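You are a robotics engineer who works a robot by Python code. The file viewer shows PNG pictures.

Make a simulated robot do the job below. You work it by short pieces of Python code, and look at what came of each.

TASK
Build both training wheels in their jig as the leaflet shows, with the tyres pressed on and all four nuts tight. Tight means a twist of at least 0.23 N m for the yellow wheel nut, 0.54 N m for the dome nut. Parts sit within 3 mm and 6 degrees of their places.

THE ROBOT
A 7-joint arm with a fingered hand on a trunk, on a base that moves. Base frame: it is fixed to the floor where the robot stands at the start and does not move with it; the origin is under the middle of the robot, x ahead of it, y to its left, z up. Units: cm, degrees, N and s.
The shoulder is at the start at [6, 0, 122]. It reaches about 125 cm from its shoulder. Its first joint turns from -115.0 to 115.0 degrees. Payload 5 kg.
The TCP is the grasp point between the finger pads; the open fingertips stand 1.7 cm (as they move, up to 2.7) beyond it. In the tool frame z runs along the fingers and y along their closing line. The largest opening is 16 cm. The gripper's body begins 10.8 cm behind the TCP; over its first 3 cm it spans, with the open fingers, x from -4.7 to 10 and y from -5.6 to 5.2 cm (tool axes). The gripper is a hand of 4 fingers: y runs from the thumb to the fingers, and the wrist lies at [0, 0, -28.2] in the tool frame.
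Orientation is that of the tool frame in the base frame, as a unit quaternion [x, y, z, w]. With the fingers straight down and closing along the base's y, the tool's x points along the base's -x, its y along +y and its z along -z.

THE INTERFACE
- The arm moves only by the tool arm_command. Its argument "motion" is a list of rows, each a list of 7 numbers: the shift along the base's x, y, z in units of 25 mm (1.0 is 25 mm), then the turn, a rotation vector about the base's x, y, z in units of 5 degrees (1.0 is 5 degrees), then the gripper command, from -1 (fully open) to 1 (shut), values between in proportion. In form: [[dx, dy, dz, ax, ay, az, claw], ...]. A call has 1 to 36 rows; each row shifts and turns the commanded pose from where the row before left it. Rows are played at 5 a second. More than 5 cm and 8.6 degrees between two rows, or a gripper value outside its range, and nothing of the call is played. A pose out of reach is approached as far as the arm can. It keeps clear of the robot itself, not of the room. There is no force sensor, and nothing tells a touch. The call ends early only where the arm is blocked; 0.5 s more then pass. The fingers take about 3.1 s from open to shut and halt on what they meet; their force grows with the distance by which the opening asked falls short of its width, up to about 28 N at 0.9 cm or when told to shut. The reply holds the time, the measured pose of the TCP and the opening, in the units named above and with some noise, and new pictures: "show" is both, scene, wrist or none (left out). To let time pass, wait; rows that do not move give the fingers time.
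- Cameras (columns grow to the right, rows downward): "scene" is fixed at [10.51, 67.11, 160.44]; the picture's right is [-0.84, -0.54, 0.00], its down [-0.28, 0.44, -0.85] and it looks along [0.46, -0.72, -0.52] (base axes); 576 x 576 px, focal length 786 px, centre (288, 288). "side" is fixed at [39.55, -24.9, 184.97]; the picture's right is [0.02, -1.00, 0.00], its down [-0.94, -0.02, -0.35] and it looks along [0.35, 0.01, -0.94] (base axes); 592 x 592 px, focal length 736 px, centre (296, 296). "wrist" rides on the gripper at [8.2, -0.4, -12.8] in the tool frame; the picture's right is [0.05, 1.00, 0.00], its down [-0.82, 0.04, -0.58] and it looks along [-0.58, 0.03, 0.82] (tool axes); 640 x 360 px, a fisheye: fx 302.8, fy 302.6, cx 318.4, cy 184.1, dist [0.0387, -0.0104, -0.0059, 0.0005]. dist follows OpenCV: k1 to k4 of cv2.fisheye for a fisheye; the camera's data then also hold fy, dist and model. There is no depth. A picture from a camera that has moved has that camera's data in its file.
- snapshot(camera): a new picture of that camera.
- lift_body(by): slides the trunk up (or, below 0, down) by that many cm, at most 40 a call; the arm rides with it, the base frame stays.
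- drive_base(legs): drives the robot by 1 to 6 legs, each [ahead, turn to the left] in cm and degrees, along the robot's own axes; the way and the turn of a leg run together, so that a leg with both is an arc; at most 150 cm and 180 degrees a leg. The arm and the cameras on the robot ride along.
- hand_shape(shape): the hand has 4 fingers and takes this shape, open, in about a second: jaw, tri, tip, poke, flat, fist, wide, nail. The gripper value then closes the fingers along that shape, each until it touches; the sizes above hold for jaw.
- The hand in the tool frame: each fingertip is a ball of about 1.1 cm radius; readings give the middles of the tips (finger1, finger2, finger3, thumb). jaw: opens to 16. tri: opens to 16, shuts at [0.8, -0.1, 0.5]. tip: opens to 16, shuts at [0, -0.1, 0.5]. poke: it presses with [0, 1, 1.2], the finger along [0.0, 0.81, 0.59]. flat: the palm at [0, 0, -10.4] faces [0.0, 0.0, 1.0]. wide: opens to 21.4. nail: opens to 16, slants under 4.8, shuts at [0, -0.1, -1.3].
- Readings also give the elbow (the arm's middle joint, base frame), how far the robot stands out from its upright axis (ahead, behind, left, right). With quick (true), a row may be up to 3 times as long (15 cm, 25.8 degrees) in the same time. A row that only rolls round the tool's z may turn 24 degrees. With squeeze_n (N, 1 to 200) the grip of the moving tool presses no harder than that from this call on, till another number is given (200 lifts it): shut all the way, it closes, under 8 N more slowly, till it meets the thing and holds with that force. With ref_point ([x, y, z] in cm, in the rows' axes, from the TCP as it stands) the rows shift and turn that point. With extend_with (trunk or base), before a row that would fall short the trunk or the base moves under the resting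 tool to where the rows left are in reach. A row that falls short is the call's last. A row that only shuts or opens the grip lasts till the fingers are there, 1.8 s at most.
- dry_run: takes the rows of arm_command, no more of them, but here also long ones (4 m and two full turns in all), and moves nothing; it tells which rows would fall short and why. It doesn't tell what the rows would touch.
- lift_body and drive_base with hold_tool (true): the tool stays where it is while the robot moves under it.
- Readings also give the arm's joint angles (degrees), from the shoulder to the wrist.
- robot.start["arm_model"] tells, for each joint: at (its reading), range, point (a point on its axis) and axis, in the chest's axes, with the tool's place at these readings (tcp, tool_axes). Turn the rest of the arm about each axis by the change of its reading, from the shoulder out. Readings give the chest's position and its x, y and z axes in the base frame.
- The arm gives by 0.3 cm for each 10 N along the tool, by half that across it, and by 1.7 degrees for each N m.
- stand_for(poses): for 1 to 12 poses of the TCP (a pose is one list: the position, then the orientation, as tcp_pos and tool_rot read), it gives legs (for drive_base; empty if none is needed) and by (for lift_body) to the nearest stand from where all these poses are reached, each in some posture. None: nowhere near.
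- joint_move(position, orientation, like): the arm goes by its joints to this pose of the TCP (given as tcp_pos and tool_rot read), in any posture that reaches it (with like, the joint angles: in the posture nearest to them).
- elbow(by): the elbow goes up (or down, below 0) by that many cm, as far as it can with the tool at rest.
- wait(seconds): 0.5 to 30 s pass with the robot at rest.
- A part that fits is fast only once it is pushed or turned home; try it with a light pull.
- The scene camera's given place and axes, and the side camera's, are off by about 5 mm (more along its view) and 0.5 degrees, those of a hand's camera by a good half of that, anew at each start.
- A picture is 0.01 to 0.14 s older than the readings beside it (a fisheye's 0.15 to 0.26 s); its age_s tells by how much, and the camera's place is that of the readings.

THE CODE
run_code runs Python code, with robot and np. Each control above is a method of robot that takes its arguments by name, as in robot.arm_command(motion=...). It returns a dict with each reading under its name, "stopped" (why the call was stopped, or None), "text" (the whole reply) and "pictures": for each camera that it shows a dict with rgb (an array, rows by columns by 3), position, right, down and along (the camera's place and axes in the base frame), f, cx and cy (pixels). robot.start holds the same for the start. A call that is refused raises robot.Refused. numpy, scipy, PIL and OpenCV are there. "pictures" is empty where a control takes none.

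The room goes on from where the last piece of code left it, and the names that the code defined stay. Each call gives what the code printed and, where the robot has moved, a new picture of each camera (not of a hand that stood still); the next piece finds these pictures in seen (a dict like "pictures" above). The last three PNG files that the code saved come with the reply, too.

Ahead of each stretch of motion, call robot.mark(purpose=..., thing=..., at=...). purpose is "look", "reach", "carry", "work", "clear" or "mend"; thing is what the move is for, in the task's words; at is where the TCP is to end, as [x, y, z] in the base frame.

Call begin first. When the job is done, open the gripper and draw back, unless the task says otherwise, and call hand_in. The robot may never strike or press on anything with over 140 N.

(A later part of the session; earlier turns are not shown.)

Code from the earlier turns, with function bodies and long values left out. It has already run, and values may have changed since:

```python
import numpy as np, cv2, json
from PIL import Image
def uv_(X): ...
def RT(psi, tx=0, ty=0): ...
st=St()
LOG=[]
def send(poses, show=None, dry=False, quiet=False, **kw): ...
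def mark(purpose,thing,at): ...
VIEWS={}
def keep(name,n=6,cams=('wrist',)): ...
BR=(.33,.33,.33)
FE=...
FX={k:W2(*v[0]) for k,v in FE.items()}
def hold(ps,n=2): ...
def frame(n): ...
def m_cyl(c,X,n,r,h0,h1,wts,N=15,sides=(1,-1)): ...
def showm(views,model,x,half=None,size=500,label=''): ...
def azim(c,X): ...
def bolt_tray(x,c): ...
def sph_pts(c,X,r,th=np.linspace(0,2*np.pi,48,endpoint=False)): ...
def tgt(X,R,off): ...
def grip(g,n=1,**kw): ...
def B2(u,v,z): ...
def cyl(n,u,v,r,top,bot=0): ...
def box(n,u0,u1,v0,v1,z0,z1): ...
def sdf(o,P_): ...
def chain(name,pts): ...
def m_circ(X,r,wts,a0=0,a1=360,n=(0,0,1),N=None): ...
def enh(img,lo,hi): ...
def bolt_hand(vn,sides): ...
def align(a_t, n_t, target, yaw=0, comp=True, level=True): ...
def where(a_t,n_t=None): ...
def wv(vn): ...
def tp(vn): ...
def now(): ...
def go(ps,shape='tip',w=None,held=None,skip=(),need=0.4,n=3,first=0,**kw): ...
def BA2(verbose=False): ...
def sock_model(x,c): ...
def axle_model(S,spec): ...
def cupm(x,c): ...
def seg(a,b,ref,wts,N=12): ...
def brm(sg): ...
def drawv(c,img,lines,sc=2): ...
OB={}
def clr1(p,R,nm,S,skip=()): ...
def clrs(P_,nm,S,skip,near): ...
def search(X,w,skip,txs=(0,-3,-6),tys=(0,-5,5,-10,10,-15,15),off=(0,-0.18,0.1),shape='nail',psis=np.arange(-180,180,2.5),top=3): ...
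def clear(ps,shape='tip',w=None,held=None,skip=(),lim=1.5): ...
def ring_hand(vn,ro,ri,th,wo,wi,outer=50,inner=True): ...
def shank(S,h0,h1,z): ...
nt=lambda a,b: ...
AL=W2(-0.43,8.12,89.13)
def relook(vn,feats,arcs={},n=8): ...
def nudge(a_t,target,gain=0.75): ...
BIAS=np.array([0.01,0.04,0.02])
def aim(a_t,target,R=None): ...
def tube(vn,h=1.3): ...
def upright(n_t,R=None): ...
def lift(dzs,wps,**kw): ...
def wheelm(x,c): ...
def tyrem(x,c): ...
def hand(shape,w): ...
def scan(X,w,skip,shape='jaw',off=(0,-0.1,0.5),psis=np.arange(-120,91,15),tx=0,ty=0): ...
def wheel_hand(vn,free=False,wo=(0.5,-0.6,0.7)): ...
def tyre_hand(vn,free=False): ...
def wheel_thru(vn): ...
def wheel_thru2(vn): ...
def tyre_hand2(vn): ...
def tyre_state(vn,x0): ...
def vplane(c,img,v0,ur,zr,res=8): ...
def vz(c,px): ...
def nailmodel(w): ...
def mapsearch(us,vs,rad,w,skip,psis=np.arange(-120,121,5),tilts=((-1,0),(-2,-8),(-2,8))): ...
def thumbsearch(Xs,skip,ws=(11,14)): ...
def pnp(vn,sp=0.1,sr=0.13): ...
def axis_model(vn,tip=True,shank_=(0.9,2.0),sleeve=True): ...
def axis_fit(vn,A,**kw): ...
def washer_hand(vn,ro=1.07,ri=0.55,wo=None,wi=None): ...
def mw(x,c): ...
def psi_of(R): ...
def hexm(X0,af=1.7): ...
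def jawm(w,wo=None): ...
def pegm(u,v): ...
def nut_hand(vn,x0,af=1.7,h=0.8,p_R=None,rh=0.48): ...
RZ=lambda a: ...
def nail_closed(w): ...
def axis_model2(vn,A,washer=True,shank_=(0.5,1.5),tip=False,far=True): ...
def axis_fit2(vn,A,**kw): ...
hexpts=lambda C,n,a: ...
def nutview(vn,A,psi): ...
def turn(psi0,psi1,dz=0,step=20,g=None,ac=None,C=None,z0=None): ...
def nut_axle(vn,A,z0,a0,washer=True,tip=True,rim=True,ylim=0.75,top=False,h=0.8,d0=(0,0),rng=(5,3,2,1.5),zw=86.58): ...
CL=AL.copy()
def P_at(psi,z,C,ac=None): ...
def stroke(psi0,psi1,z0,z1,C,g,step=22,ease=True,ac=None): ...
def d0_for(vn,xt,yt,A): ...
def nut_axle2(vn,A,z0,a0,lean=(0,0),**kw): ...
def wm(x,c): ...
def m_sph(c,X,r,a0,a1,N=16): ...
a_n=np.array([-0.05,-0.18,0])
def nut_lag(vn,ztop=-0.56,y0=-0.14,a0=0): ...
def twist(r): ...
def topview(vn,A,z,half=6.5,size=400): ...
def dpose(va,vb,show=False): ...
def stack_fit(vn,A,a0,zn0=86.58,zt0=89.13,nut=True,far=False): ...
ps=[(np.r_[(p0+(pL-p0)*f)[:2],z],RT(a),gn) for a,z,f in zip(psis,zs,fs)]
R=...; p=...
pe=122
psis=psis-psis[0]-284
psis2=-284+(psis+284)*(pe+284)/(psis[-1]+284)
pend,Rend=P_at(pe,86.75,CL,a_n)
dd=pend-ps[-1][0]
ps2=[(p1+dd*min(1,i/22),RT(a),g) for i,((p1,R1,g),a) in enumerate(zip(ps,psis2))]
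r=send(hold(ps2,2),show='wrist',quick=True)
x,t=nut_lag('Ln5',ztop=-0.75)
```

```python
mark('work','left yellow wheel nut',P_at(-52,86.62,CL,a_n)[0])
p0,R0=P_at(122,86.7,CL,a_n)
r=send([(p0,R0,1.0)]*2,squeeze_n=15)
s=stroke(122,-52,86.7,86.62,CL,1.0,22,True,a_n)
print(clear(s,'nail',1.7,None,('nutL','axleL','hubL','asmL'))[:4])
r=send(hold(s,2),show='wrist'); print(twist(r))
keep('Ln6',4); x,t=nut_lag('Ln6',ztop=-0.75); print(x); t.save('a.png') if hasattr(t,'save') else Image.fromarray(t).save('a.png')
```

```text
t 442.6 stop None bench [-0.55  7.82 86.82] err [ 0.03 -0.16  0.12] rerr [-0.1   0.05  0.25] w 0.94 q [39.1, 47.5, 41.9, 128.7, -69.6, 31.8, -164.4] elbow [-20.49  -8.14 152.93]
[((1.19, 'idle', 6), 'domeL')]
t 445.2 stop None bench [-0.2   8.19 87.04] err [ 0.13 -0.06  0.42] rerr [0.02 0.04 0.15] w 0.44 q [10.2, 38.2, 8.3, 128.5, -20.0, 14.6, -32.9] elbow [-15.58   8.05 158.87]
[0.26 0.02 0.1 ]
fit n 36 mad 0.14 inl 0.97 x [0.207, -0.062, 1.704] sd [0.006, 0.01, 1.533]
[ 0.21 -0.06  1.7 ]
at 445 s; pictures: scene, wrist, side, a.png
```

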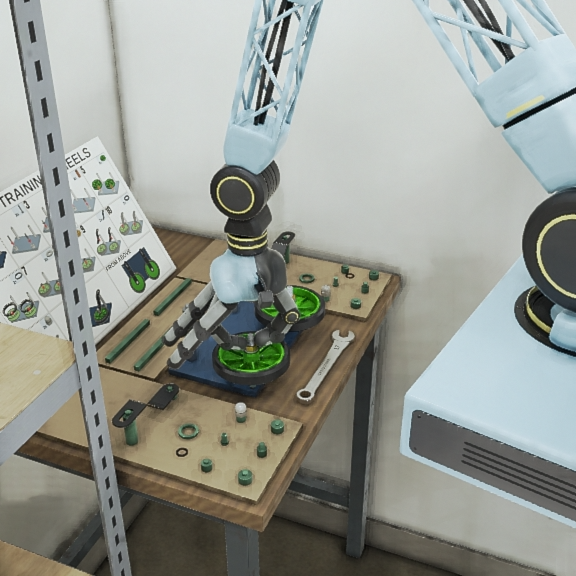

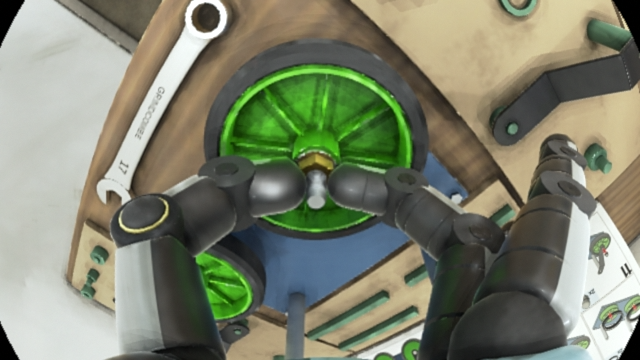

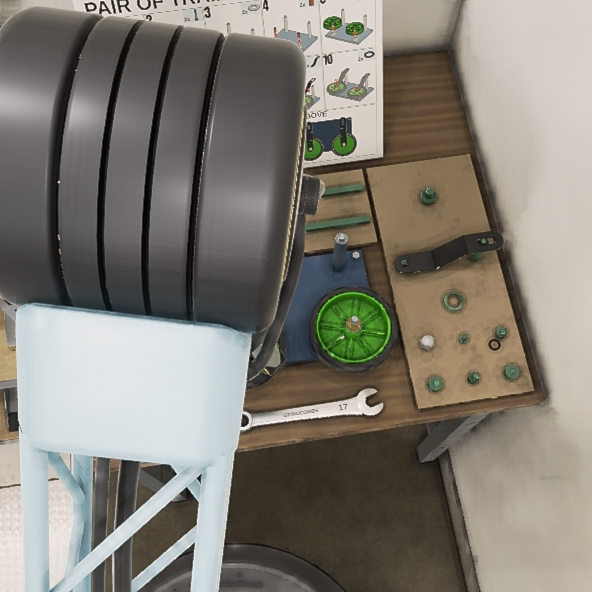

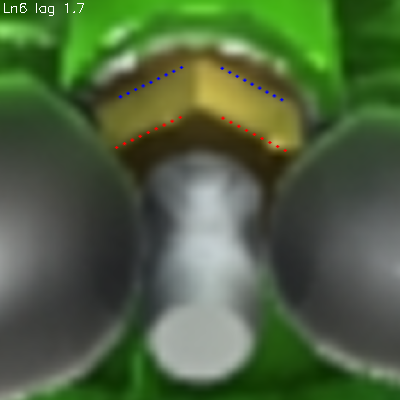

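```python
for l in LOG[-30:]:
    print(l['t'],np.round(uv_(l['cmd']),2),round(psi_of(l['R'])),np.round(uv_(np.array(l['tcp']))-uv_(l['cmd']),2),l['w'])
print(st.last['fingertips'])
print(list(VIEWS)[-25:])
im=VIEWS['Ln6']['wrist']['rgb']; Image.fromarray(cv2.resize(im[110:250,230:410],None,fx=6,fy=6,interpolation=cv2.INTER_CUBIC)).save('a.png')
```

```text
407.8 [-0.36 -8.04 86.58] -179 [-0.04 -0.18  0.07] 1.12
408.7 [-0.4  -8.05 86.58] -191 [ 0.02 -0.13  0.07] 1.11
409.6 [-0.43 -8.05 86.58] -203 [ 0.01 -0.12  0.06] 1.11
410.4 [-0.48 -8.03 86.58] -218 [ 0.09 -0.03 -0.05] 1.1
411.1 [-0.52 -8.01 86.58] -233 [0.1  0.08 0.02] 1.1
411.8 [-0.56 -7.97 86.58] -248 [0.11 0.08 0.01] 1.1
412.5 [-0.58 -7.93 86.58] -263 [ 0.17 -0.11 -0.02] 1.1
413.2 [-0.6  -7.88 86.58] 82 [0.07 0.03 0.03] 1.09
414.3 [-0.6  -7.84 86.58] 67 [ 0.21 -0.18  0.18] 0.76
415.4 [-0.58 -7.79 86.58] 52 [ 0.15 -0.19  0.19] 0.59
416.9 [-0.58 -7.79 86.58] 52 [ 0.13 -0.07 -0.04] 2.49
419.5 [-0.23 -7.93 86.6 ] -126 [ 0.14 -0.09 -0.08] 2.47
421.2 [-0.23 -7.93 86.6 ] -126 [ 0.08 -0.23  0.  ] 0.74
422.2 [-0.27 -7.98 86.6 ] -146 [ 0.18 -0.12  0.15] 0.64
423.1 [-0.32 -8.02 86.6 ] -166 [ 0.15 -0.16  0.1 ] 0.63
423.9 [-0.38 -8.04 86.6 ] -186 [ 0.04 -0.07  0.17] 0.63
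424.7 [-0.44 -8.04 86.6 ] -206 [ 0.08 -0.06  0.15] 0.62
425.4 [-0.5  -8.02 86.6 ] -226 [ 0.09 -0.19  0.2 ] 0.62
426.4 [-0.52 -8.01 86.6 ] -232 [ 0.12 -0.16  0.23] 0.45
427.2 [-0.54 -8.   86.6 ] -238 [ 0.12 -0.18  0.22] 0.45
428.1 [-0.55 -7.98 86.6 ] -244 [ 0.11 -0.17  0.22] 0.44
429.0 [-0.57 -7.96 86.6 ] -252 [ 0.14 -0.16  0.08] 0.44
429.9 [-0.58 -7.94 86.6 ] -260 [ 0.16 -0.15  0.08] 0.44
431.1 [-0.59 -7.92 86.6 ] -268 [ 0.14 -0.03  0.22] 0.44
431.9 [-0.59 -7.89 86.6 ] 84 [ 0.14 -0.04  0.22] 0.44
432.9 [-0.6  -7.86 86.6 ] 76 [ 0.16 -0.05  0.26] 0.38
434.7 [-0.6  -7.86 86.6 ] 76 [ 0.05 -0.    0.06] 2.64
441.0 [-0.56  7.98 86.75] -238 [ 0.22 -0.17 -0.15] 2.58
442.6 [-0.56  7.98 86.7 ] -238 [ 0.2  -0.11  0.04] 0.94
445.2 [-0.32  8.27 86.62] -52 [ 0.1  -0.09  0.22] 0.44
[[3.0, 12.51, -1.48], [0.01, 1.46, -1.04], [-2.97, 12.36, -1.5], [0.06, -1.82, -1.24]]
['a20_3', 'a20_4', 'a20_5', 'a20_6', 'a20_7', 'a20_8', 'a20_9', 'a21', 'a22', 'a23_0', 'a23_1', 'a23_2', 'a23_3', 'a23_4', 'a24_0', 'a24_1', 'a24_2', 'a24_3', 'a24_4', 'a24_5', 'a24_6', 'a24_7', 'a25', 'Ln5', 'Ln6']
at 445 s; pictures: a.png
```

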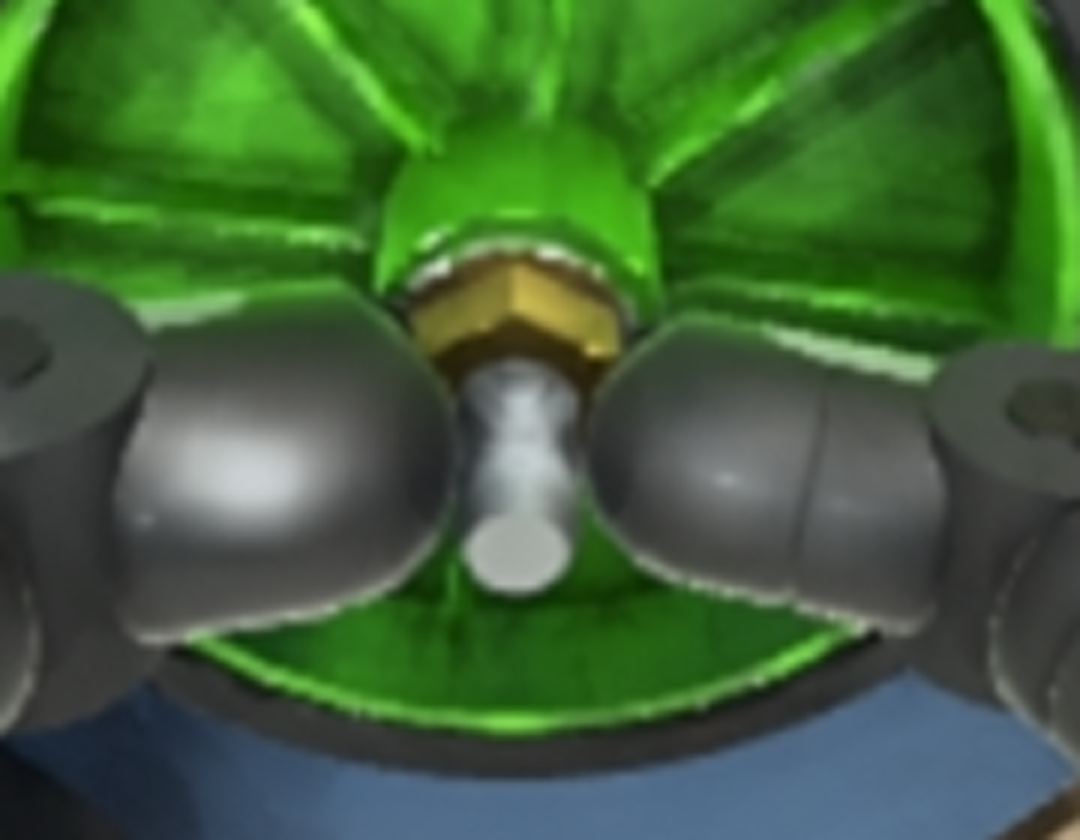

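```python
go_=0.6875
mark('work','left yellow wheel nut',P_at(48,86.6,CL,a_n)[0])
r=send([(st.p,st.R,go_)]*2,squeeze_n=200)
s=stroke(-52,128,86.62,86.6,CL,go_,23,True,a_n)
r=send(hold(s,1))
r=send([(st.p,st.R,1.0)]*2,squeeze_n=18)
s=stroke(128,48,86.6,86.58,CL,1.0,20,True,a_n)
r=send(hold(s,2),show='wrist'); print(twist(r))
keep('Ln7',4); x,t=nut_lag('Ln7',ztop=-0.7); print(x); t.save('a.png') if hasattr(t,'save') else Image.fromarray(t).save('a.png')
```

```text
t 446.4 stop None bench [-0.28  8.08 86.63] err [ 0.07 -0.18  0.01] rerr [0.15 0.07 0.21] w 2.41 q [10.1, 38.5, 8.2, 128.4, -20.2, 14.3, -33.0] elbow [-15.56   7.75 158.34]
t 448.7 stop None bench [-0.61  7.95 86.53] err [-0.07 -0.03 -0.07] rerr [-0.43  0.17  0.61] w 2.41 q [40.2, 48.8, 43.5, 128.7, -71.6, 33.4, -169.1] elbow [-20.53  -9.04 152.45]
t 450.2 stop None bench [-0.48  7.8  86.68] err [ 0.08 -0.16  0.08] rerr [-0.11  0.04  0.36] w 1.03 q [40.3, 48.7, 43.6, 128.7, -71.4, 33.4, -168.9] elbow [-20.62  -9.28 152.49]
t 452.1 stop None bench [-0.53  8.23 86.88] err [0.06 0.04 0.3 ] rerr [-0.13  0.   -0.29] w 0.98 q [27.6, 41.9, 28.4, 128.9, -56.7, 22.5, -99.5] elbow [-18.25  -1.31 156.66]
[-0.06  0.1  -0.47]
fit n 35 mad 0.12 inl 0.91 x [0.086, -0.139, -17.954] sd [0.008, 0.01, 1.636]
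[  0.09  -0.14 -17.95]
at 452 s; pictures: scene, wrist, side, a.png
```

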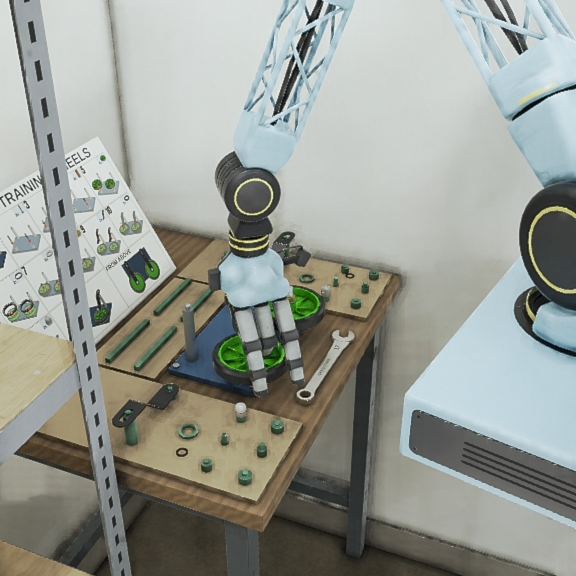

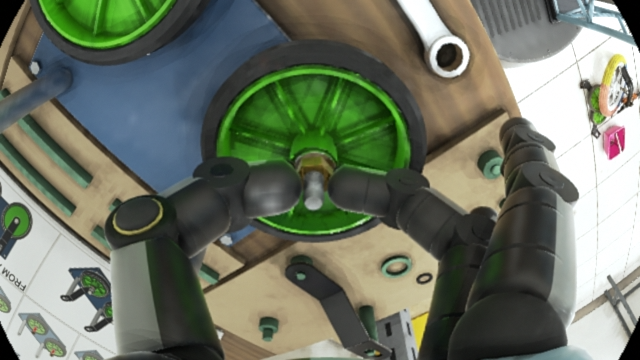

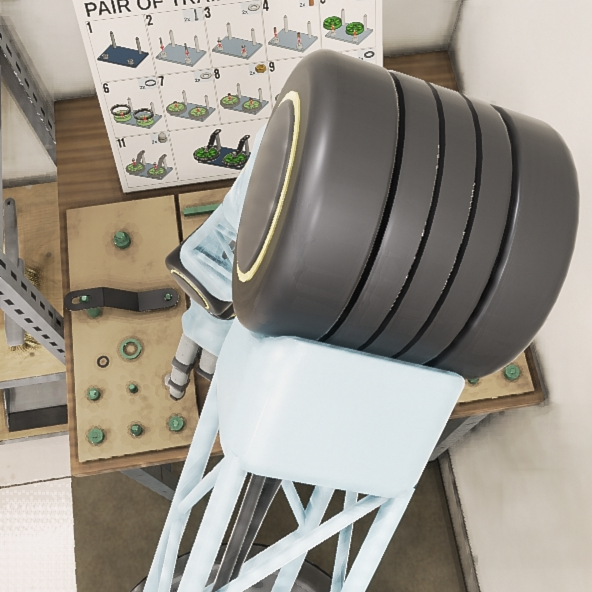

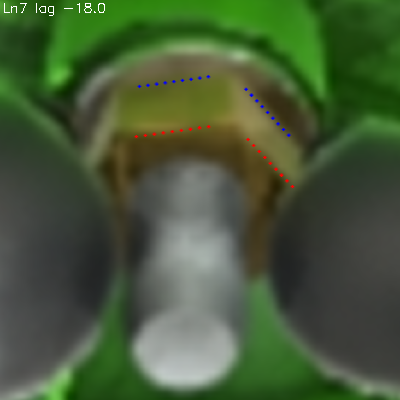

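```python
r=send([P_at(39,86.56,CL,a_n)+(1.0,),P_at(30,86.55,CL,a_n)+(1.0,)]+[P_at(30,86.55,CL,a_n)+(1.0,)]*2,squeeze_n=200,show='wrist'); print(twist(r))
keep('Ln8',4); x,t=nut_lag('Ln8',ztop=-0.6); T=[t]
r=send(hold([P_at(22,86.55,CL,a_n)+(1.0,)],2),show='wrist'); print(twist(r))
keep('Ln9',4); x,t=nut_lag('Ln9',ztop=-0.6,a0=5); T.append(t)
Image.fromarray(np.hstack([np.array(a) for a in T])).save('a.png')
```

```text
t 453.4 stop None bench [-0.56  8.2  86.67] err [ 0.01 -0.05  0.12] rerr [-0.14 -0.14 -0.  ] w 0.74 q [24.1, 40.8, 24.3, 129.0, -51.8, 20.2, -85.8] elbow [-17.68   0.64 157.12]
[-0.18 -0.19 -0.08]
fit n 36 mad 0.11 inl 0.89 x [0.035, -0.147, -0.529] sd [0.005, 0.009, 1.429]
t 454.3 stop None bench [-0.44  8.26 86.85] err [0.1  0.01 0.3 ] rerr [ 0.21 -0.17 -0.03] w 0.74 q [23.1, 40.5, 23.1, 128.9, -49.0, 19.4, -80.5] elbow [-17.75   1.09 157.59]
[ 0.22  0.06 -0.01]
fit n 36 mad 0.19 inl 0.97 x [0.026, -0.159, 0.533] sd [0.006, 0.01, 1.544]
at 454 s; pictures: scene, wrist, side, a.png
```

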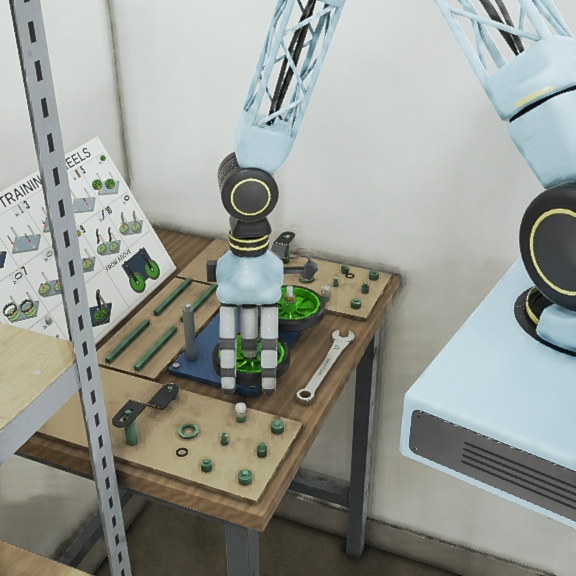

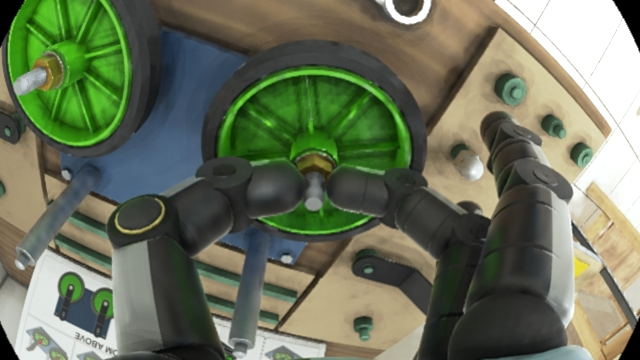

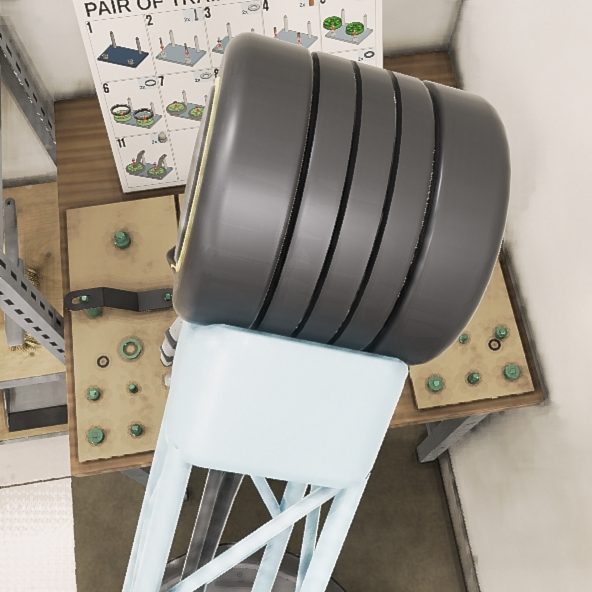

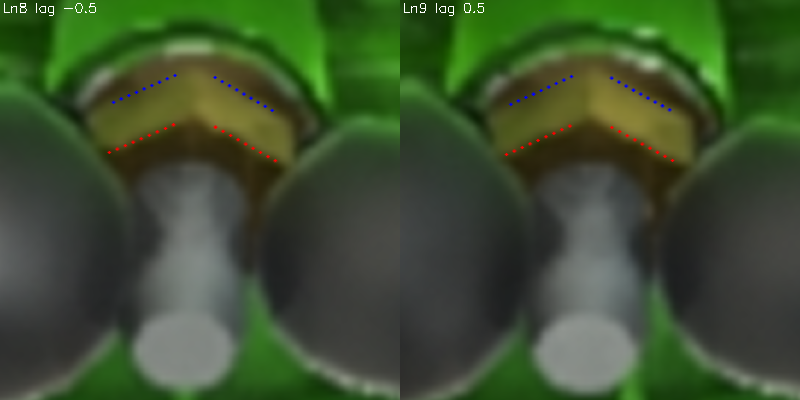

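```python
T=[];psi=22;k=0
while psi>-50:
    psi=max(psi-12,-54)
    r=send(hold([P_at(psi,86.55,CL,a_n)+(1.0,)],2),show='wrist'); tw=twist(r)
    vn='Ln10_%d'%k; k+=1; keep(vn,4); x,t=nut_lag(vn,ztop=-0.6,a0=4); T.append(np.array(t)); print('   psi',psi,'twist',tw[2],'lag',x[2])
    if tw[2]>0.55 or abs(x[2])>7: break
while len(T)%4: T.append(T[0]*0)
Image.fromarray(np.vstack([np.hstack(T[i:i+4]) for i in range(0,len(T),4)])).save('a.png')
```

```text
t 455.1 stop None bench [-0.37  8.32 86.73] err [0.13 0.06 0.18] rerr [ 0.03 -0.11  0.08] w 0.74 q [20.5, 39.9, 20.2, 128.8, -45.2, 18.3, -71.8] elbow [-16.99   2.48 157.77]
fit n 36 mad 0.18 inl 0.97 x [0.022, -0.156, 1.959] sd [0.006, 0.011, 1.629]
   psi 10 twist 0.11015840303842167 lag 1.9585265436419979
t 455.7 stop None bench [-0.45  8.32 86.73] err [0.02 0.02 0.18] rerr [-0.04 -0.15  0.17] w 0.74 q [18.3, 39.4, 17.7, 128.8, -40.9, 17.1, -63.7] elbow [-16.64   3.82 158.11]
fit n 36 mad 0.14 inl 0.92 x [0.019, -0.156, 2.131] sd [0.007, 0.011, 1.636]
   psi -2 twist 0.09579244156696529 lag 2.1311208956045737
t 456.6 stop None bench [-0.43  8.19 86.88] err [ 0.02 -0.12  0.33] rerr [ 0.29 -0.04  0.11] w 0.68 q [16.7, 39.1, 15.8, 128.7, -36.1, 16.4, -56.1] elbow [-16.54   4.74 158.29]
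fit n 36 mad 0.14 inl 0.94 x [0.023, -0.16, 1.912] sd [0.006, 0.01, 1.569]
   psi -14 twist 0.17236002564332387 lag 1.91182798811569
t 457.4 stop None bench [-0.21  8.17 86.96] err [ 0.21 -0.1   0.41] rerr [ 0.23 -0.16 -0.03] w 0.64 q [14.7, 38.6, 13.3, 128.7, -31.4, 15.5, -48.4] elbow [-16.53   5.63 158.6 ]
fit n 34 mad 0.26 inl 0.79 x [0.051, -0.081, 6.96] sd [0.011, 0.016, 2.153]
   psi -26 twist 0.08841245296132574 lag 6.959765615049153
t 458.1 stop None bench [-0.26  8.06 86.95] err [ 0.14 -0.21  0.4 ] rerr [ 0.13 -0.12  0.08] w 0.59 q [12.7, 38.4, 11.1, 128.7, -26.5, 14.9, -41.0] elbow [-15.94   6.84 158.53]
fit n 32 mad 0.33 inl 0.66 x [0.041, -0.096, 16.579] sd [0.011, 0.014, 2.066]
   psi -38 twist 0.28311219011265143 lag 16.579319818462864
at 458 s; pictures: scene, wrist, side, a.png
```

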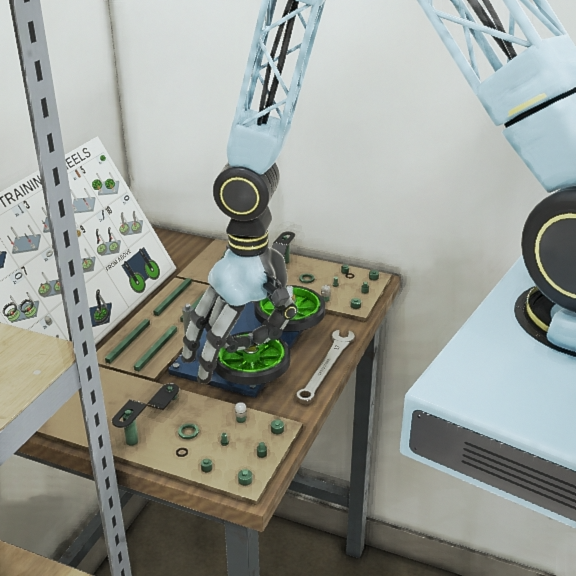

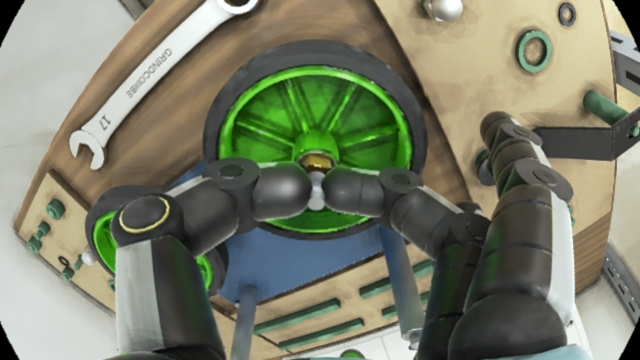

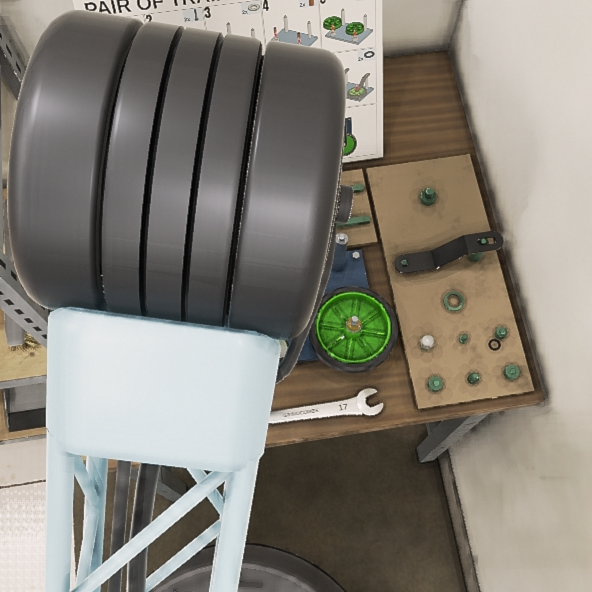

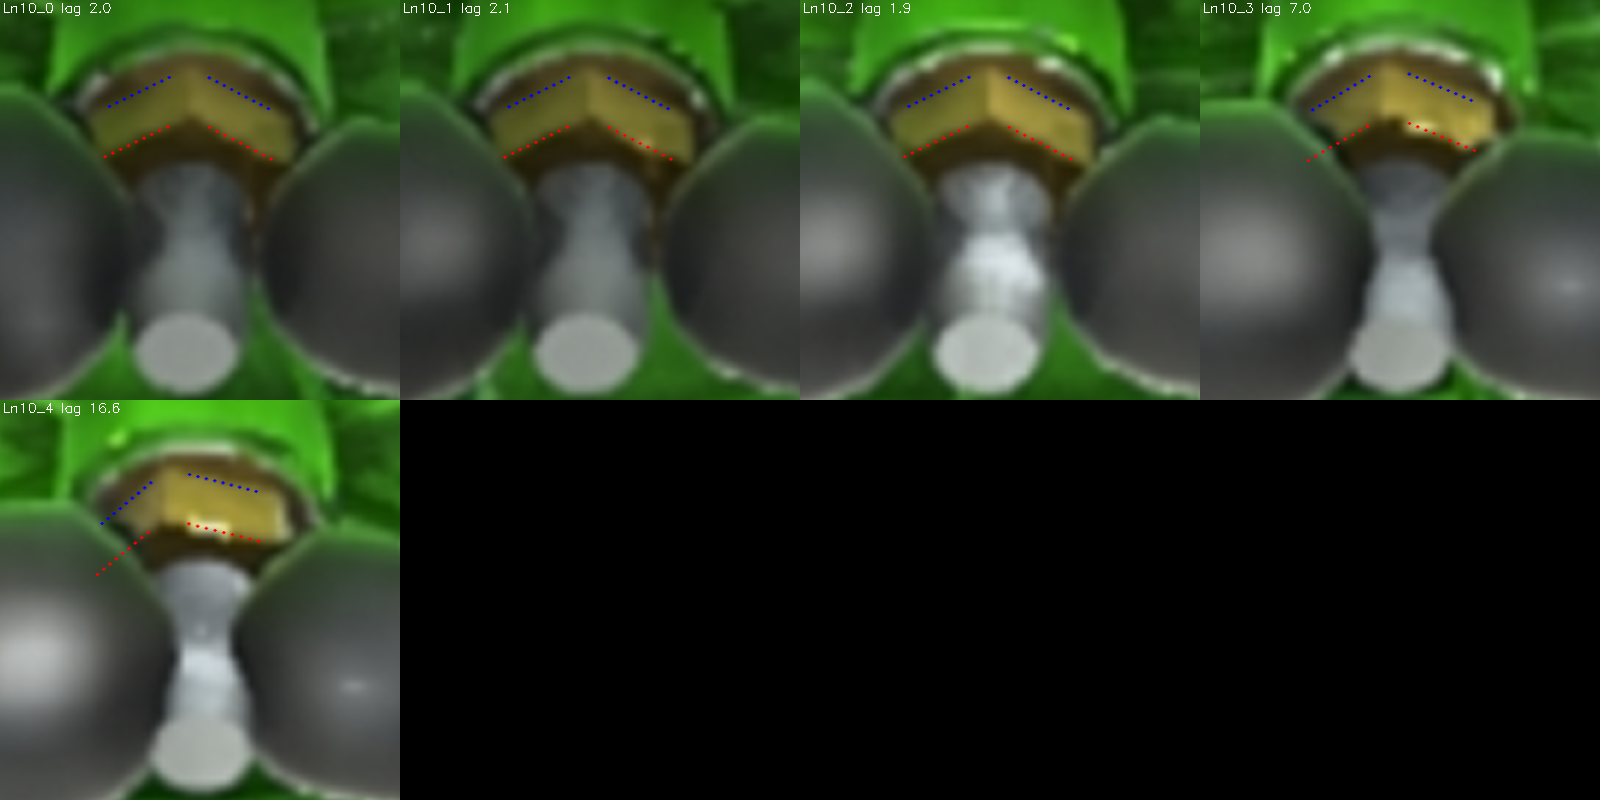

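```python
keep('Ln11',6)
r=send([(st.p,st.R,go_)]*3,show='wrist'); print(twist(r)); keep('Ln12',6)
dpose('Ln11','Ln12')
x,t=nut_lag('Ln12',ztop=-0.8,a0=16)
t2=stack_fit('Ln12',AL,-38+90+x[2]+90)
Image.fromarray(np.hstack([np.array(t),np.array(t2)])).save('a.png')
```

```text
t 460.2 stop None bench [-0.29  8.1  86.67] err [ 0.1  -0.18  0.12] rerr [ 0.09 -0.07  0.28] w 2.65 q [12.4, 38.7, 10.8, 128.5, -26.7, 14.8, -41.0] elbow [-15.57   6.68 158.26]
[ 0.11 -0.03  0.17]
Ln11 -> Ln12 n 155 med 0.19 shift [0.061, -0.093, -0.293] turn [-0.041, 0.154, -0.455] sd z 0.008 => 0.27 Nm
fit n 36 mad 0.28 inl 0.81 x [0.151, -0.086, 19.079] sd [0.01, 0.013, 1.942]
fit n 111 mad 0.16 inl 0.89 x [0.054, -0.002, 0.044, 89.137, 86.417, 162.608, -0.06, 0.03] sd [0.05, 0.034, 0.017, 0.075, 0.104, 1.604, 0.051, 0.035]
Ln12 tip 89.14 nut bottom 86.42 tip-nut 2.72 corner 163
at 460 s; pictures: scene, wrist, side, a.png
```

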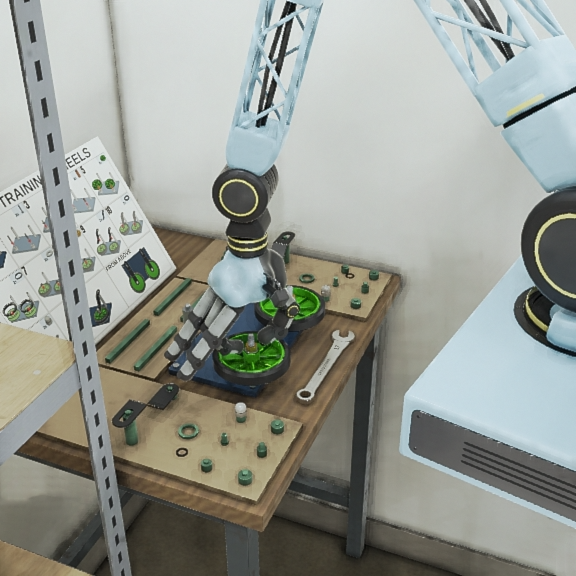

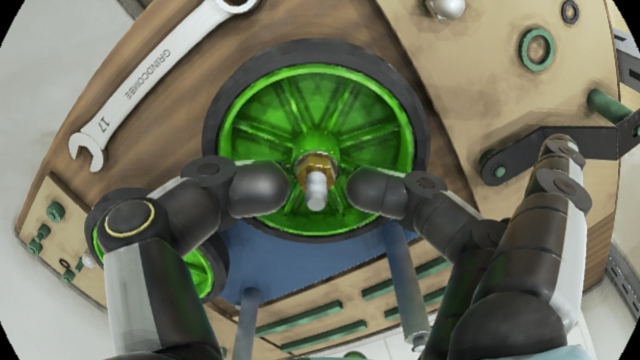

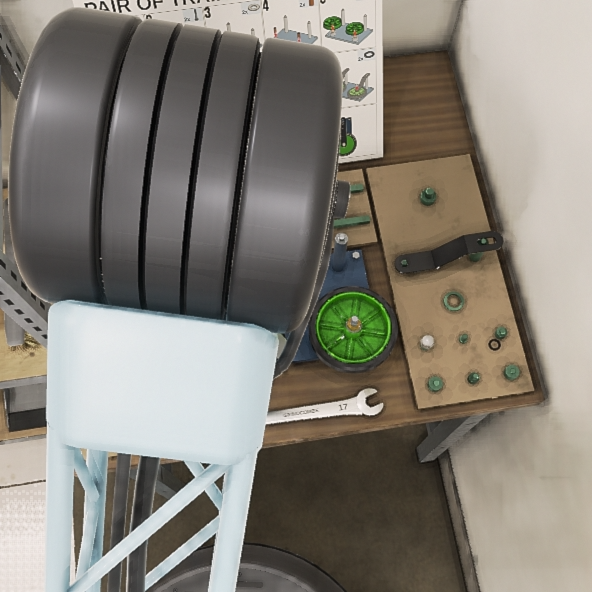

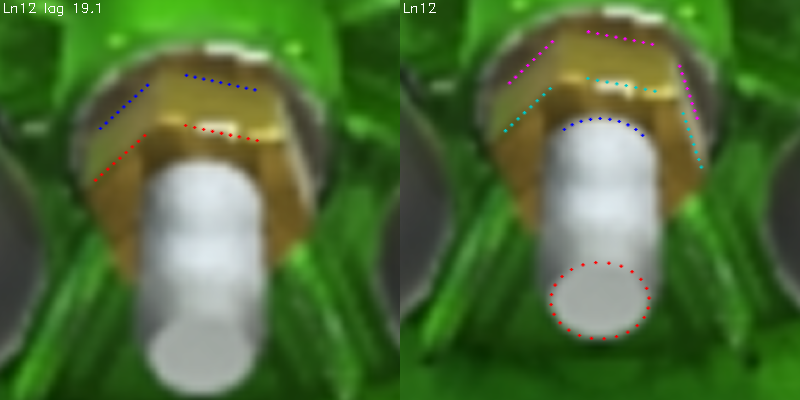

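```python
for vn in ['a24_0','a24_3','a24_5','a24_7']:
    x,_=nut_lag(vn,ztop=-0.56,a0=5); print(vn,x,VIEWS[vn]['r']['width'],twist.__name__)
a_n2=np.array([0.03,-0.16,a_n[2] if len(a_n)>2 else 0])
s=stroke(-38,43,86.55,86.55,CL,go_,23,True,a_n2)
r=send(hold(s,2),show='wrist'); keep('Ln13',4); x,t=nut_lag('Ln13',ztop=-0.8); T=[np.array(t)]
r=send([(st.p,st.R,1.0)]*3,squeeze_n=200,show='wrist'); print(twist(r)); keep('Ln14',4); x,t=nut_lag('Ln14',ztop=-0.6); T.append(np.array(t))
Image.fromarray(np.hstack(T)).save('a.png')
```

```text
fit n 36 mad 0.16 inl 0.97 x [0.105, -0.27, 9.351] sd [0.006, 0.01, 1.382]
a24_0 [ 0.11 -0.27  9.35] 0.45 twist
fit n 36 mad 0.19 inl 0.97 x [0.107, -0.263, 11.586] sd [0.006, 0.012, 1.621]
a24_3 [ 0.11 -0.26 11.59] 0.44 twist
fit n 36 mad 0.17 inl 1.00 x [0.106, -0.257, 9.802] sd [0.007, 0.01, 1.664]
a24_5 [ 0.11 -0.26  9.8 ] 0.44 twist
fit n 36 mad 0.12 inl 1.00 x [0.101, -0.243, 16.69] sd [0.006, 0.009, 1.372]
a24_7 [ 0.1  -0.24 16.69] 0.38 twist
t 461.6 stop None bench [-0.4   8.35 86.52] err [ 0.1   0.11 -0.03] rerr [-0.3   0.04  0.44] w 2.63 q [26.4, 41.9, 27.3, 128.7, -55.8, 22.1, -95.7] elbow [-17.48  -0.43 156.48]
fit n 31 mad 0.24 inl 0.77 x [0.123, -0.121, 3.87] sd [0.008, 0.013, 2.215]
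t 463.3 stop None bench [-0.53  8.35 86.61] err [-0.03  0.08  0.06] rerr [-0.22  0.02  0.19] w 0.95 q [26.4, 41.8, 27.3, 128.7, -55.6, 22.1, -95.6] elbow [-18.07  -0.73 156.69]
[-0.31  0.1   0.28]
fit n 36 mad 0.17 inl 1.00 x [0.082, -0.173, 1.094] sd [0.006, 0.011, 1.66]
at 463 s; pictures: scene, wrist, side, a.png
```

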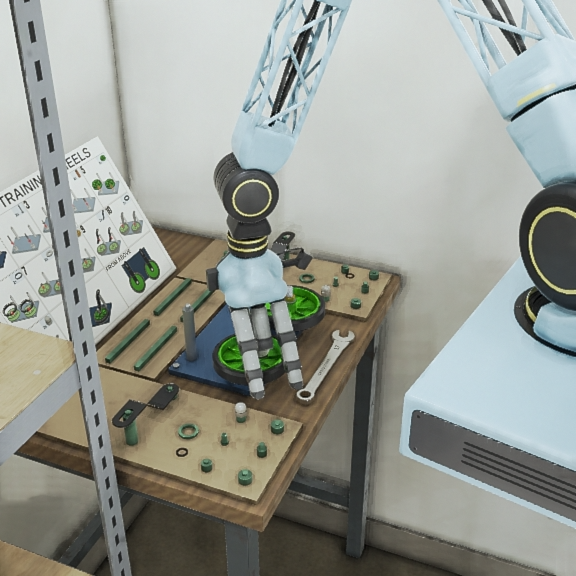

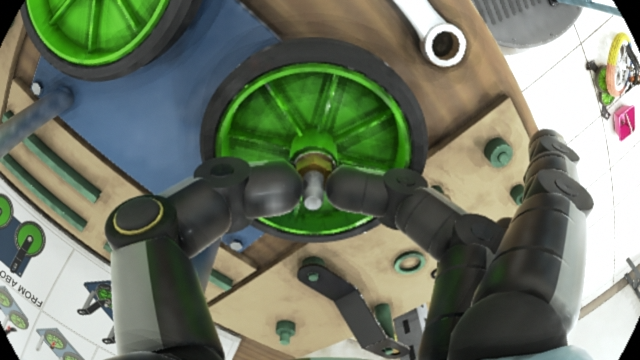

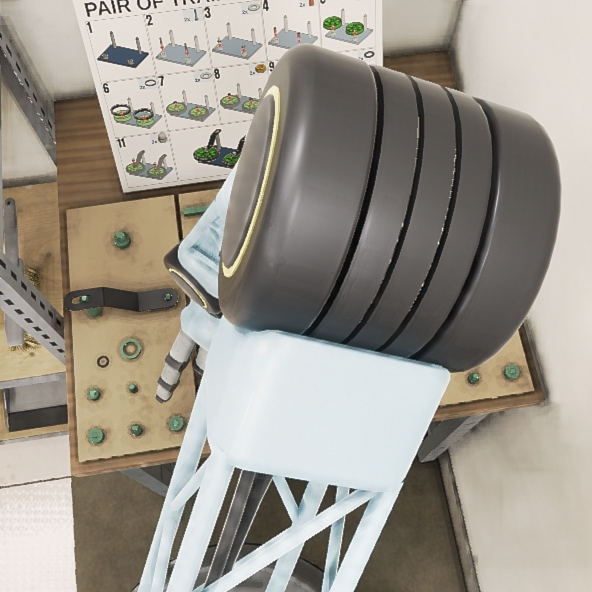

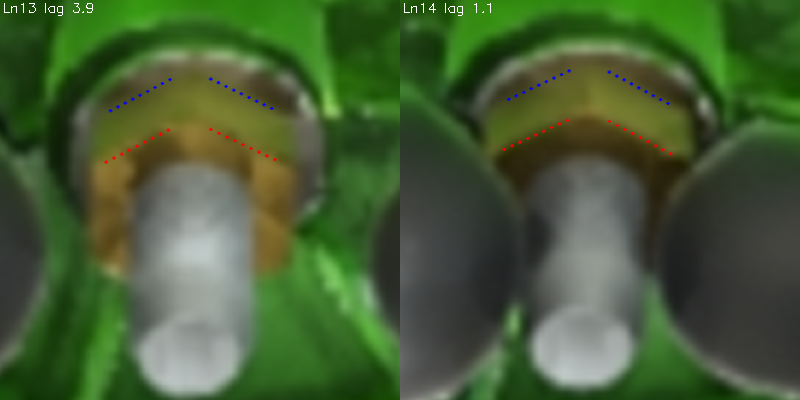

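```python
T=[];psi=43;k=0; a_n2=np.array([0.04,-0.2,0])
while psi>-50:
    psi=max(psi-8,-54)
    r=send(hold([P_at(psi,86.55,CL,a_n2)+(1.0,)],2),show='wrist'); tw=twist(r)
    vn='Ln15_%d'%k; k+=1; keep(vn,4); x,t=nut_lag(vn,ztop=-0.6,a0=5); T.append(np.array(t)); print('   psi',psi,'twist',tw[2],'lag',x[2])
    if tw[2]>0.85 or abs(x[2])>13: break
while len(T)%4: T.append(T[0]*0)
Image.fromarray(np.vstack([np.hstack(T[i:i+4]) for i in range(0,len(T),4)])).save('a.png')
```

```text
t 464.4 stop None bench [-0.36  8.46 86.69] err [0.13 0.18 0.14] rerr [-0.1   0.03  0.55] w 0.91 q [25.1, 41.3, 25.7, 128.8, -53.4, 21.2, -89.8] elbow [-18.15   0.01 156.83]
fit n 36 mad 0.16 inl 0.94 x [0.107, -0.186, 3.271] sd [0.006, 0.01, 1.563]
   psi 35 twist 0.5837997912935068 lag 3.2714408517910614
t 465.5 stop None bench [-0.39  8.4  86.68] err [0.08 0.1  0.13] rerr [-0.16 -0.01  0.79] w 0.84 q [23.6, 40.8, 24.0, 128.8, -51.1, 20.2, -84.1] elbow [-17.7    1.17 157.18]
fit n 36 mad 0.18 inl 0.94 x [0.119, -0.194, 12.705] sd [0.007, 0.011, 1.779]
   psi 27 twist 0.749734883235165 lag 12.705456741299496
t 466.3 stop None bench [-0.37  8.37 86.84] err [0.08 0.06 0.29] rerr [-0.18 -0.2   0.79] w 0.82 q [21.8, 40.3, 22.0, 128.8, -48.8, 19.1, -78.0] elbow [-17.18   1.9  157.45]
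fit n 36 mad 0.21 inl 0.89 x [0.122, -0.189, 13.397] sd [0.007, 0.011, 1.753]
   psi 19 twist 0.7346210647380164 lag 13.397145974791338
at 466 s; pictures: scene, wrist, side, a.png
```

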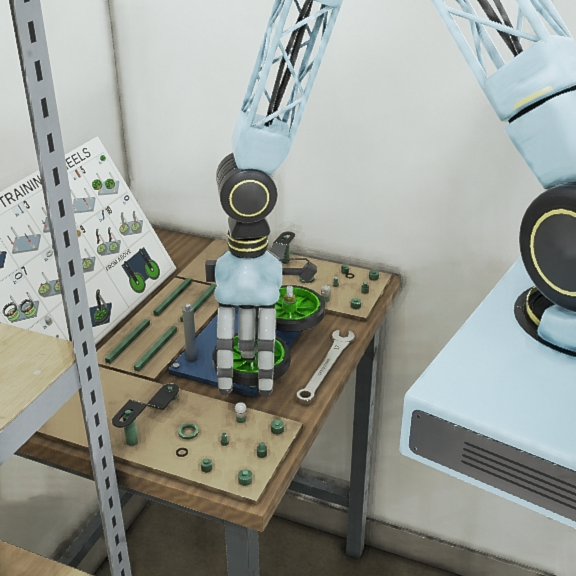

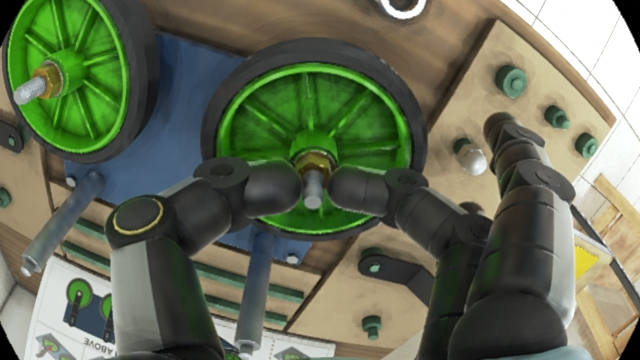

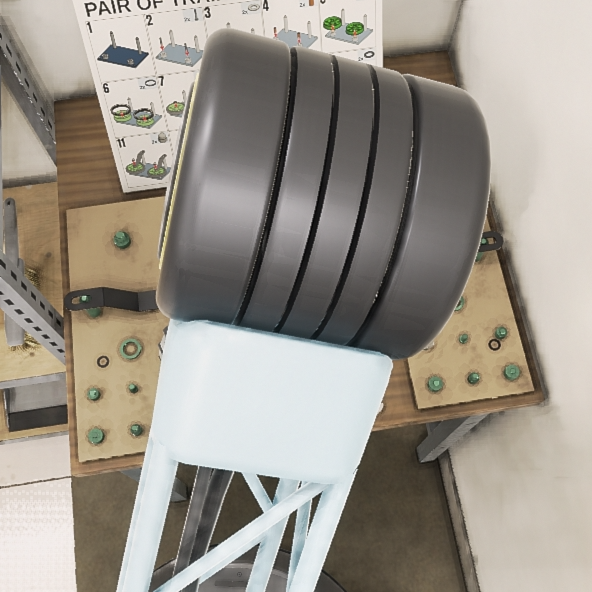

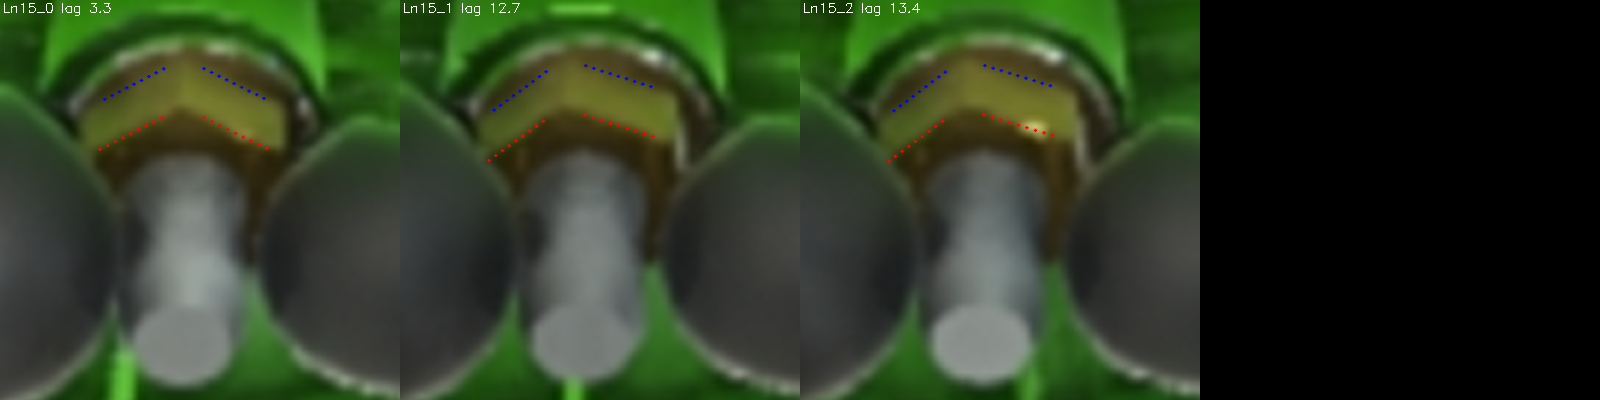

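```python
T=[]
psi=11
r=send(hold([P_at(psi,86.55,CL,a_n2)+(1.0,)],2),show='wrist'); tw=twist(r)
keep('Ln16',6); x,t=nut_lag('Ln16',ztop=-0.6,a0=13); T.append(np.array(t)); print('   psi',psi,'twist',tw[2],'lag',x[2])
if tw[2]>0.7:
    mark('clear','left yellow wheel nut',st.p)
    r=send([(st.p,st.R,go_)]*3,show='wrist'); print(twist(r)); keep('Ln17',6)
    dpose('Ln16','Ln17'); x,t=nut_lag('Ln17',ztop=-0.8,a0=13); T.append(np.array(t))
Image.fromarray(np.hstack(T)).save('a.png')
```

```text
t 467.0 stop None bench [-0.49  8.31 86.84] err [-0.06 -0.03  0.29] rerr [-0.08 -0.17  0.71] w 0.81 q [20.5, 39.9, 20.4, 128.8, -45.9, 18.3, -72.6] elbow [-17.27   2.84 157.43]
fit n 36 mad 0.15 inl 0.97 x [0.151, -0.188, 14.669] sd [0.008, 0.01, 1.796]
   psi 11 twist 0.7292873021534155 lag 14.669073175964195
t 468.9 stop None bench [-0.37  8.46 86.55] err [ 0.04  0.15 -0.  ] rerr [-0.09 -0.11  0.31] w 2.5 q [20.3, 40.2, 20.1, 128.7, -45.8, 18.1, -72.1] elbow [-16.95   2.58 157.66]
[0.   0.   0.17]
Ln16 -> Ln17 n 159 med 0.36 shift [-0.025, -0.019, -0.226] turn [-0.003, 0.024, -0.794] sd z 0.012 => 0.47 Nm
fit n 34 mad 0.30 inl 0.82 x [0.115, -0.179, 17.345] sd [0.01, 0.014, 1.947]
at 469 s; pictures: scene, wrist, side, a.png
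```

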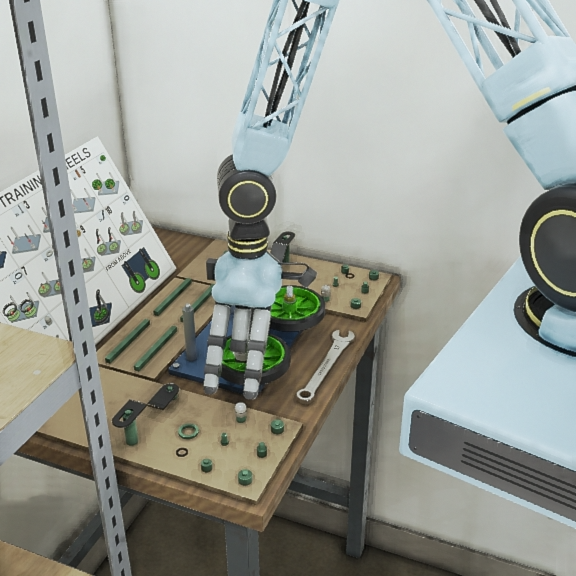

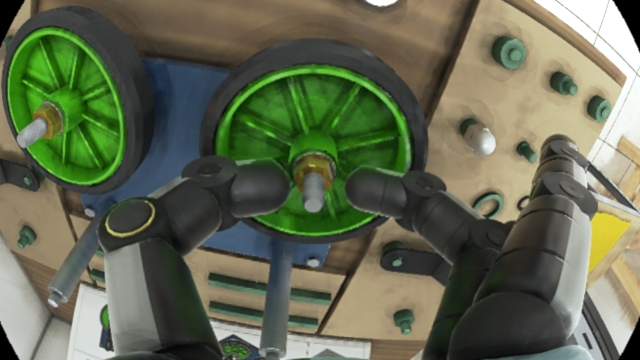

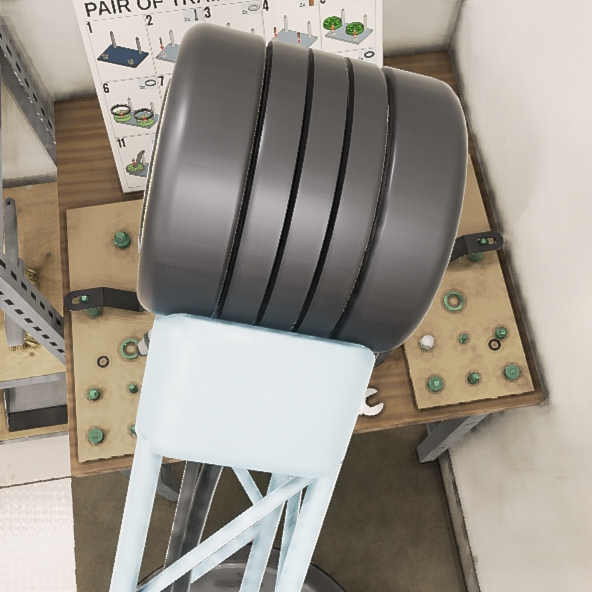

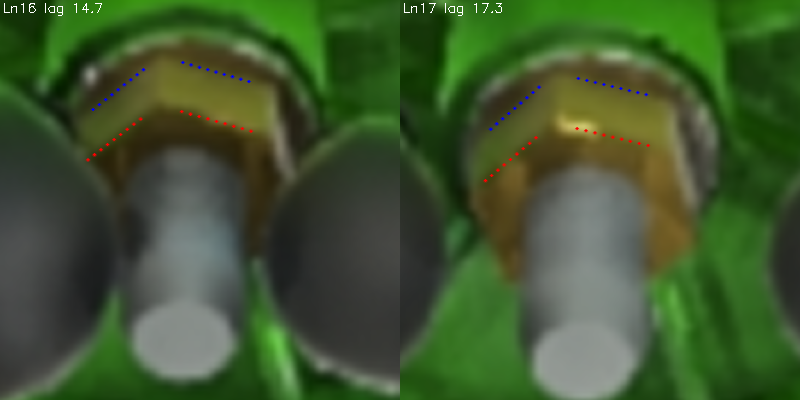

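```python
print(BR, BIAS); print(list(VIEWS)[:30]); print(list(FX))
print({k:(np.round(uv_(FX[k]),2).tolist(),FE[k]) for k in FX})
keep('b0',8,('wrist','scene','side'))
d=VIEWS['b0']
a=cv2.resize(d['scene']['rgb'][370:460,100:200],None,fx=7,fy=7,interpolation=cv2.INTER_CUBIC)
b=cv2.resize(d['side']['rgb'][215:305,385:515],None,fx=7,fy=7,interpolation=cv2.INTER_CUBIC)
Image.fromarray(np.hstack([a,b])).save('a.png')
```

```text
(0.33, 0.33, 0.33) [0.01 0.04 0.02]
['start', 'h1', 'h2', 'b1', 'b2', 'b3', 'b4', 'b5', 'b6', 'l1', 'l2', 'l3', 'l4', 'n0', 'n1', 'n2', 'n3', 'n4', 'n5', 'n6', 'n7', 'n8', 'n9', 'n10', 'r1', 'r2', 'r3', 'r4', 'r5', 'r6']
['sockR', 'sockL', 'Rw2', 'Rblk', 'Lblk', 'Rw1', 'Lw1', 'Lw2', 'Rnut', 'Lnut', 'scNR', 'scNL', 'scFR', 'scFL', 'Rsl', 'Lsl', 'Rhub', 'Lhub', 'ring']
{'sockR': ([-0.45, -7.87, 83.17], [(0, -8.03, 82.97), 1.72, (-0.33, -0.33, -0.33)]), 'sockL': ([-0.44, 8.13, 83.17], [(0, 8.03, 82.97), 1.75, (-0.33, -0.33, -0.33)]), 'Rw2': ([-9.46, -18.36, 82.42], [(-9.01, -18.57, 82.05), 1.1, (-0.33, -0.33, -0.33)]), 'Rblk': ([-4.92, -28.36, 81.18], [(-4.42, -28.62, 80.88), 0.885, (0.33, 0.33, 0.33)]), 'Lblk': ([1.35, 28.36, 81.18], [(1.84, 28.32, 80.88), 0.885, (0.33, 0.33, 0.33)]), 'Rw1': ([4.99, -25.64, 81.23], [(4.19, -28.76, 80.88), 1.08, (0.5, 0, -0.7)]), 'Lw1': ([5.28, 28.71, 81.22], [(5.78, 28.61, 80.88), 1.08, (0.5, 0, -0.7)]), 'Lw2': ([3.84, 19.59, 81.22], [(4.3, 19.5, 80.88), 1.08, (0.2, 0, -0.7)]), 'Rnut': ([5.43, -18.8, 81.87], [(3.12, -20.31, 81.52), 0.47, (0.33, 0.33, 0.33)]), 'Lnut': ([-6.45, 24.65, 81.85], [(-7.31, 24.59, 81.52), 0.47, (0.33, 0.33, 0.33)]), 'scNR': ([-1.95, -10.87, 81.73], [(-1.49, -11.02, 81.45), 0.54, (-0.33, -0.33, -0.33)]), 'scNL': ([-1.94, 11.14, 81.73], [(-1.46, 11.03, 81.45), 0.54, (-0.33, -0.33, -0.33)]), 'scFR':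 ([12.06, -10.89, 81.73], [(12.55, -11.02, 81.45), 0.54, (-0.33, -0.33, -0.33)]), 'scFL': ([12.06, 11.13, 81.73], [(12.57, 11.01, 81.45), 0.54, (-0.33, -0.33, -0.33)]), 'Rsl': ([-3.46, -23.96, 84.42], [(-2.93, -24.18, 84.11), 0.49, (0.8, 0.3, 0)]), 'Lsl': ([-3.45, 24.26, 84.42], [(-2.94, 24.1, 84.12), 0.49, (0.8, 0.3, 0)]), 'Rhub': ([20.07, -23.87, 85.11], [(20.66, -24.23, 84.78), 0.71, (0, 1, 0)]), 'Lhub': ([20.05, 24.12, 85.11], [(20.63, 24.08, 84.8), 0.71, (0, 1, 0)]), 'ring': ([-10.33, 9.46, 81.34], [(-9.87, 9.37, 81.03), 0.89, (0.33, 0.33, 0.33)])}
at 469 s; pictures: a.png
```

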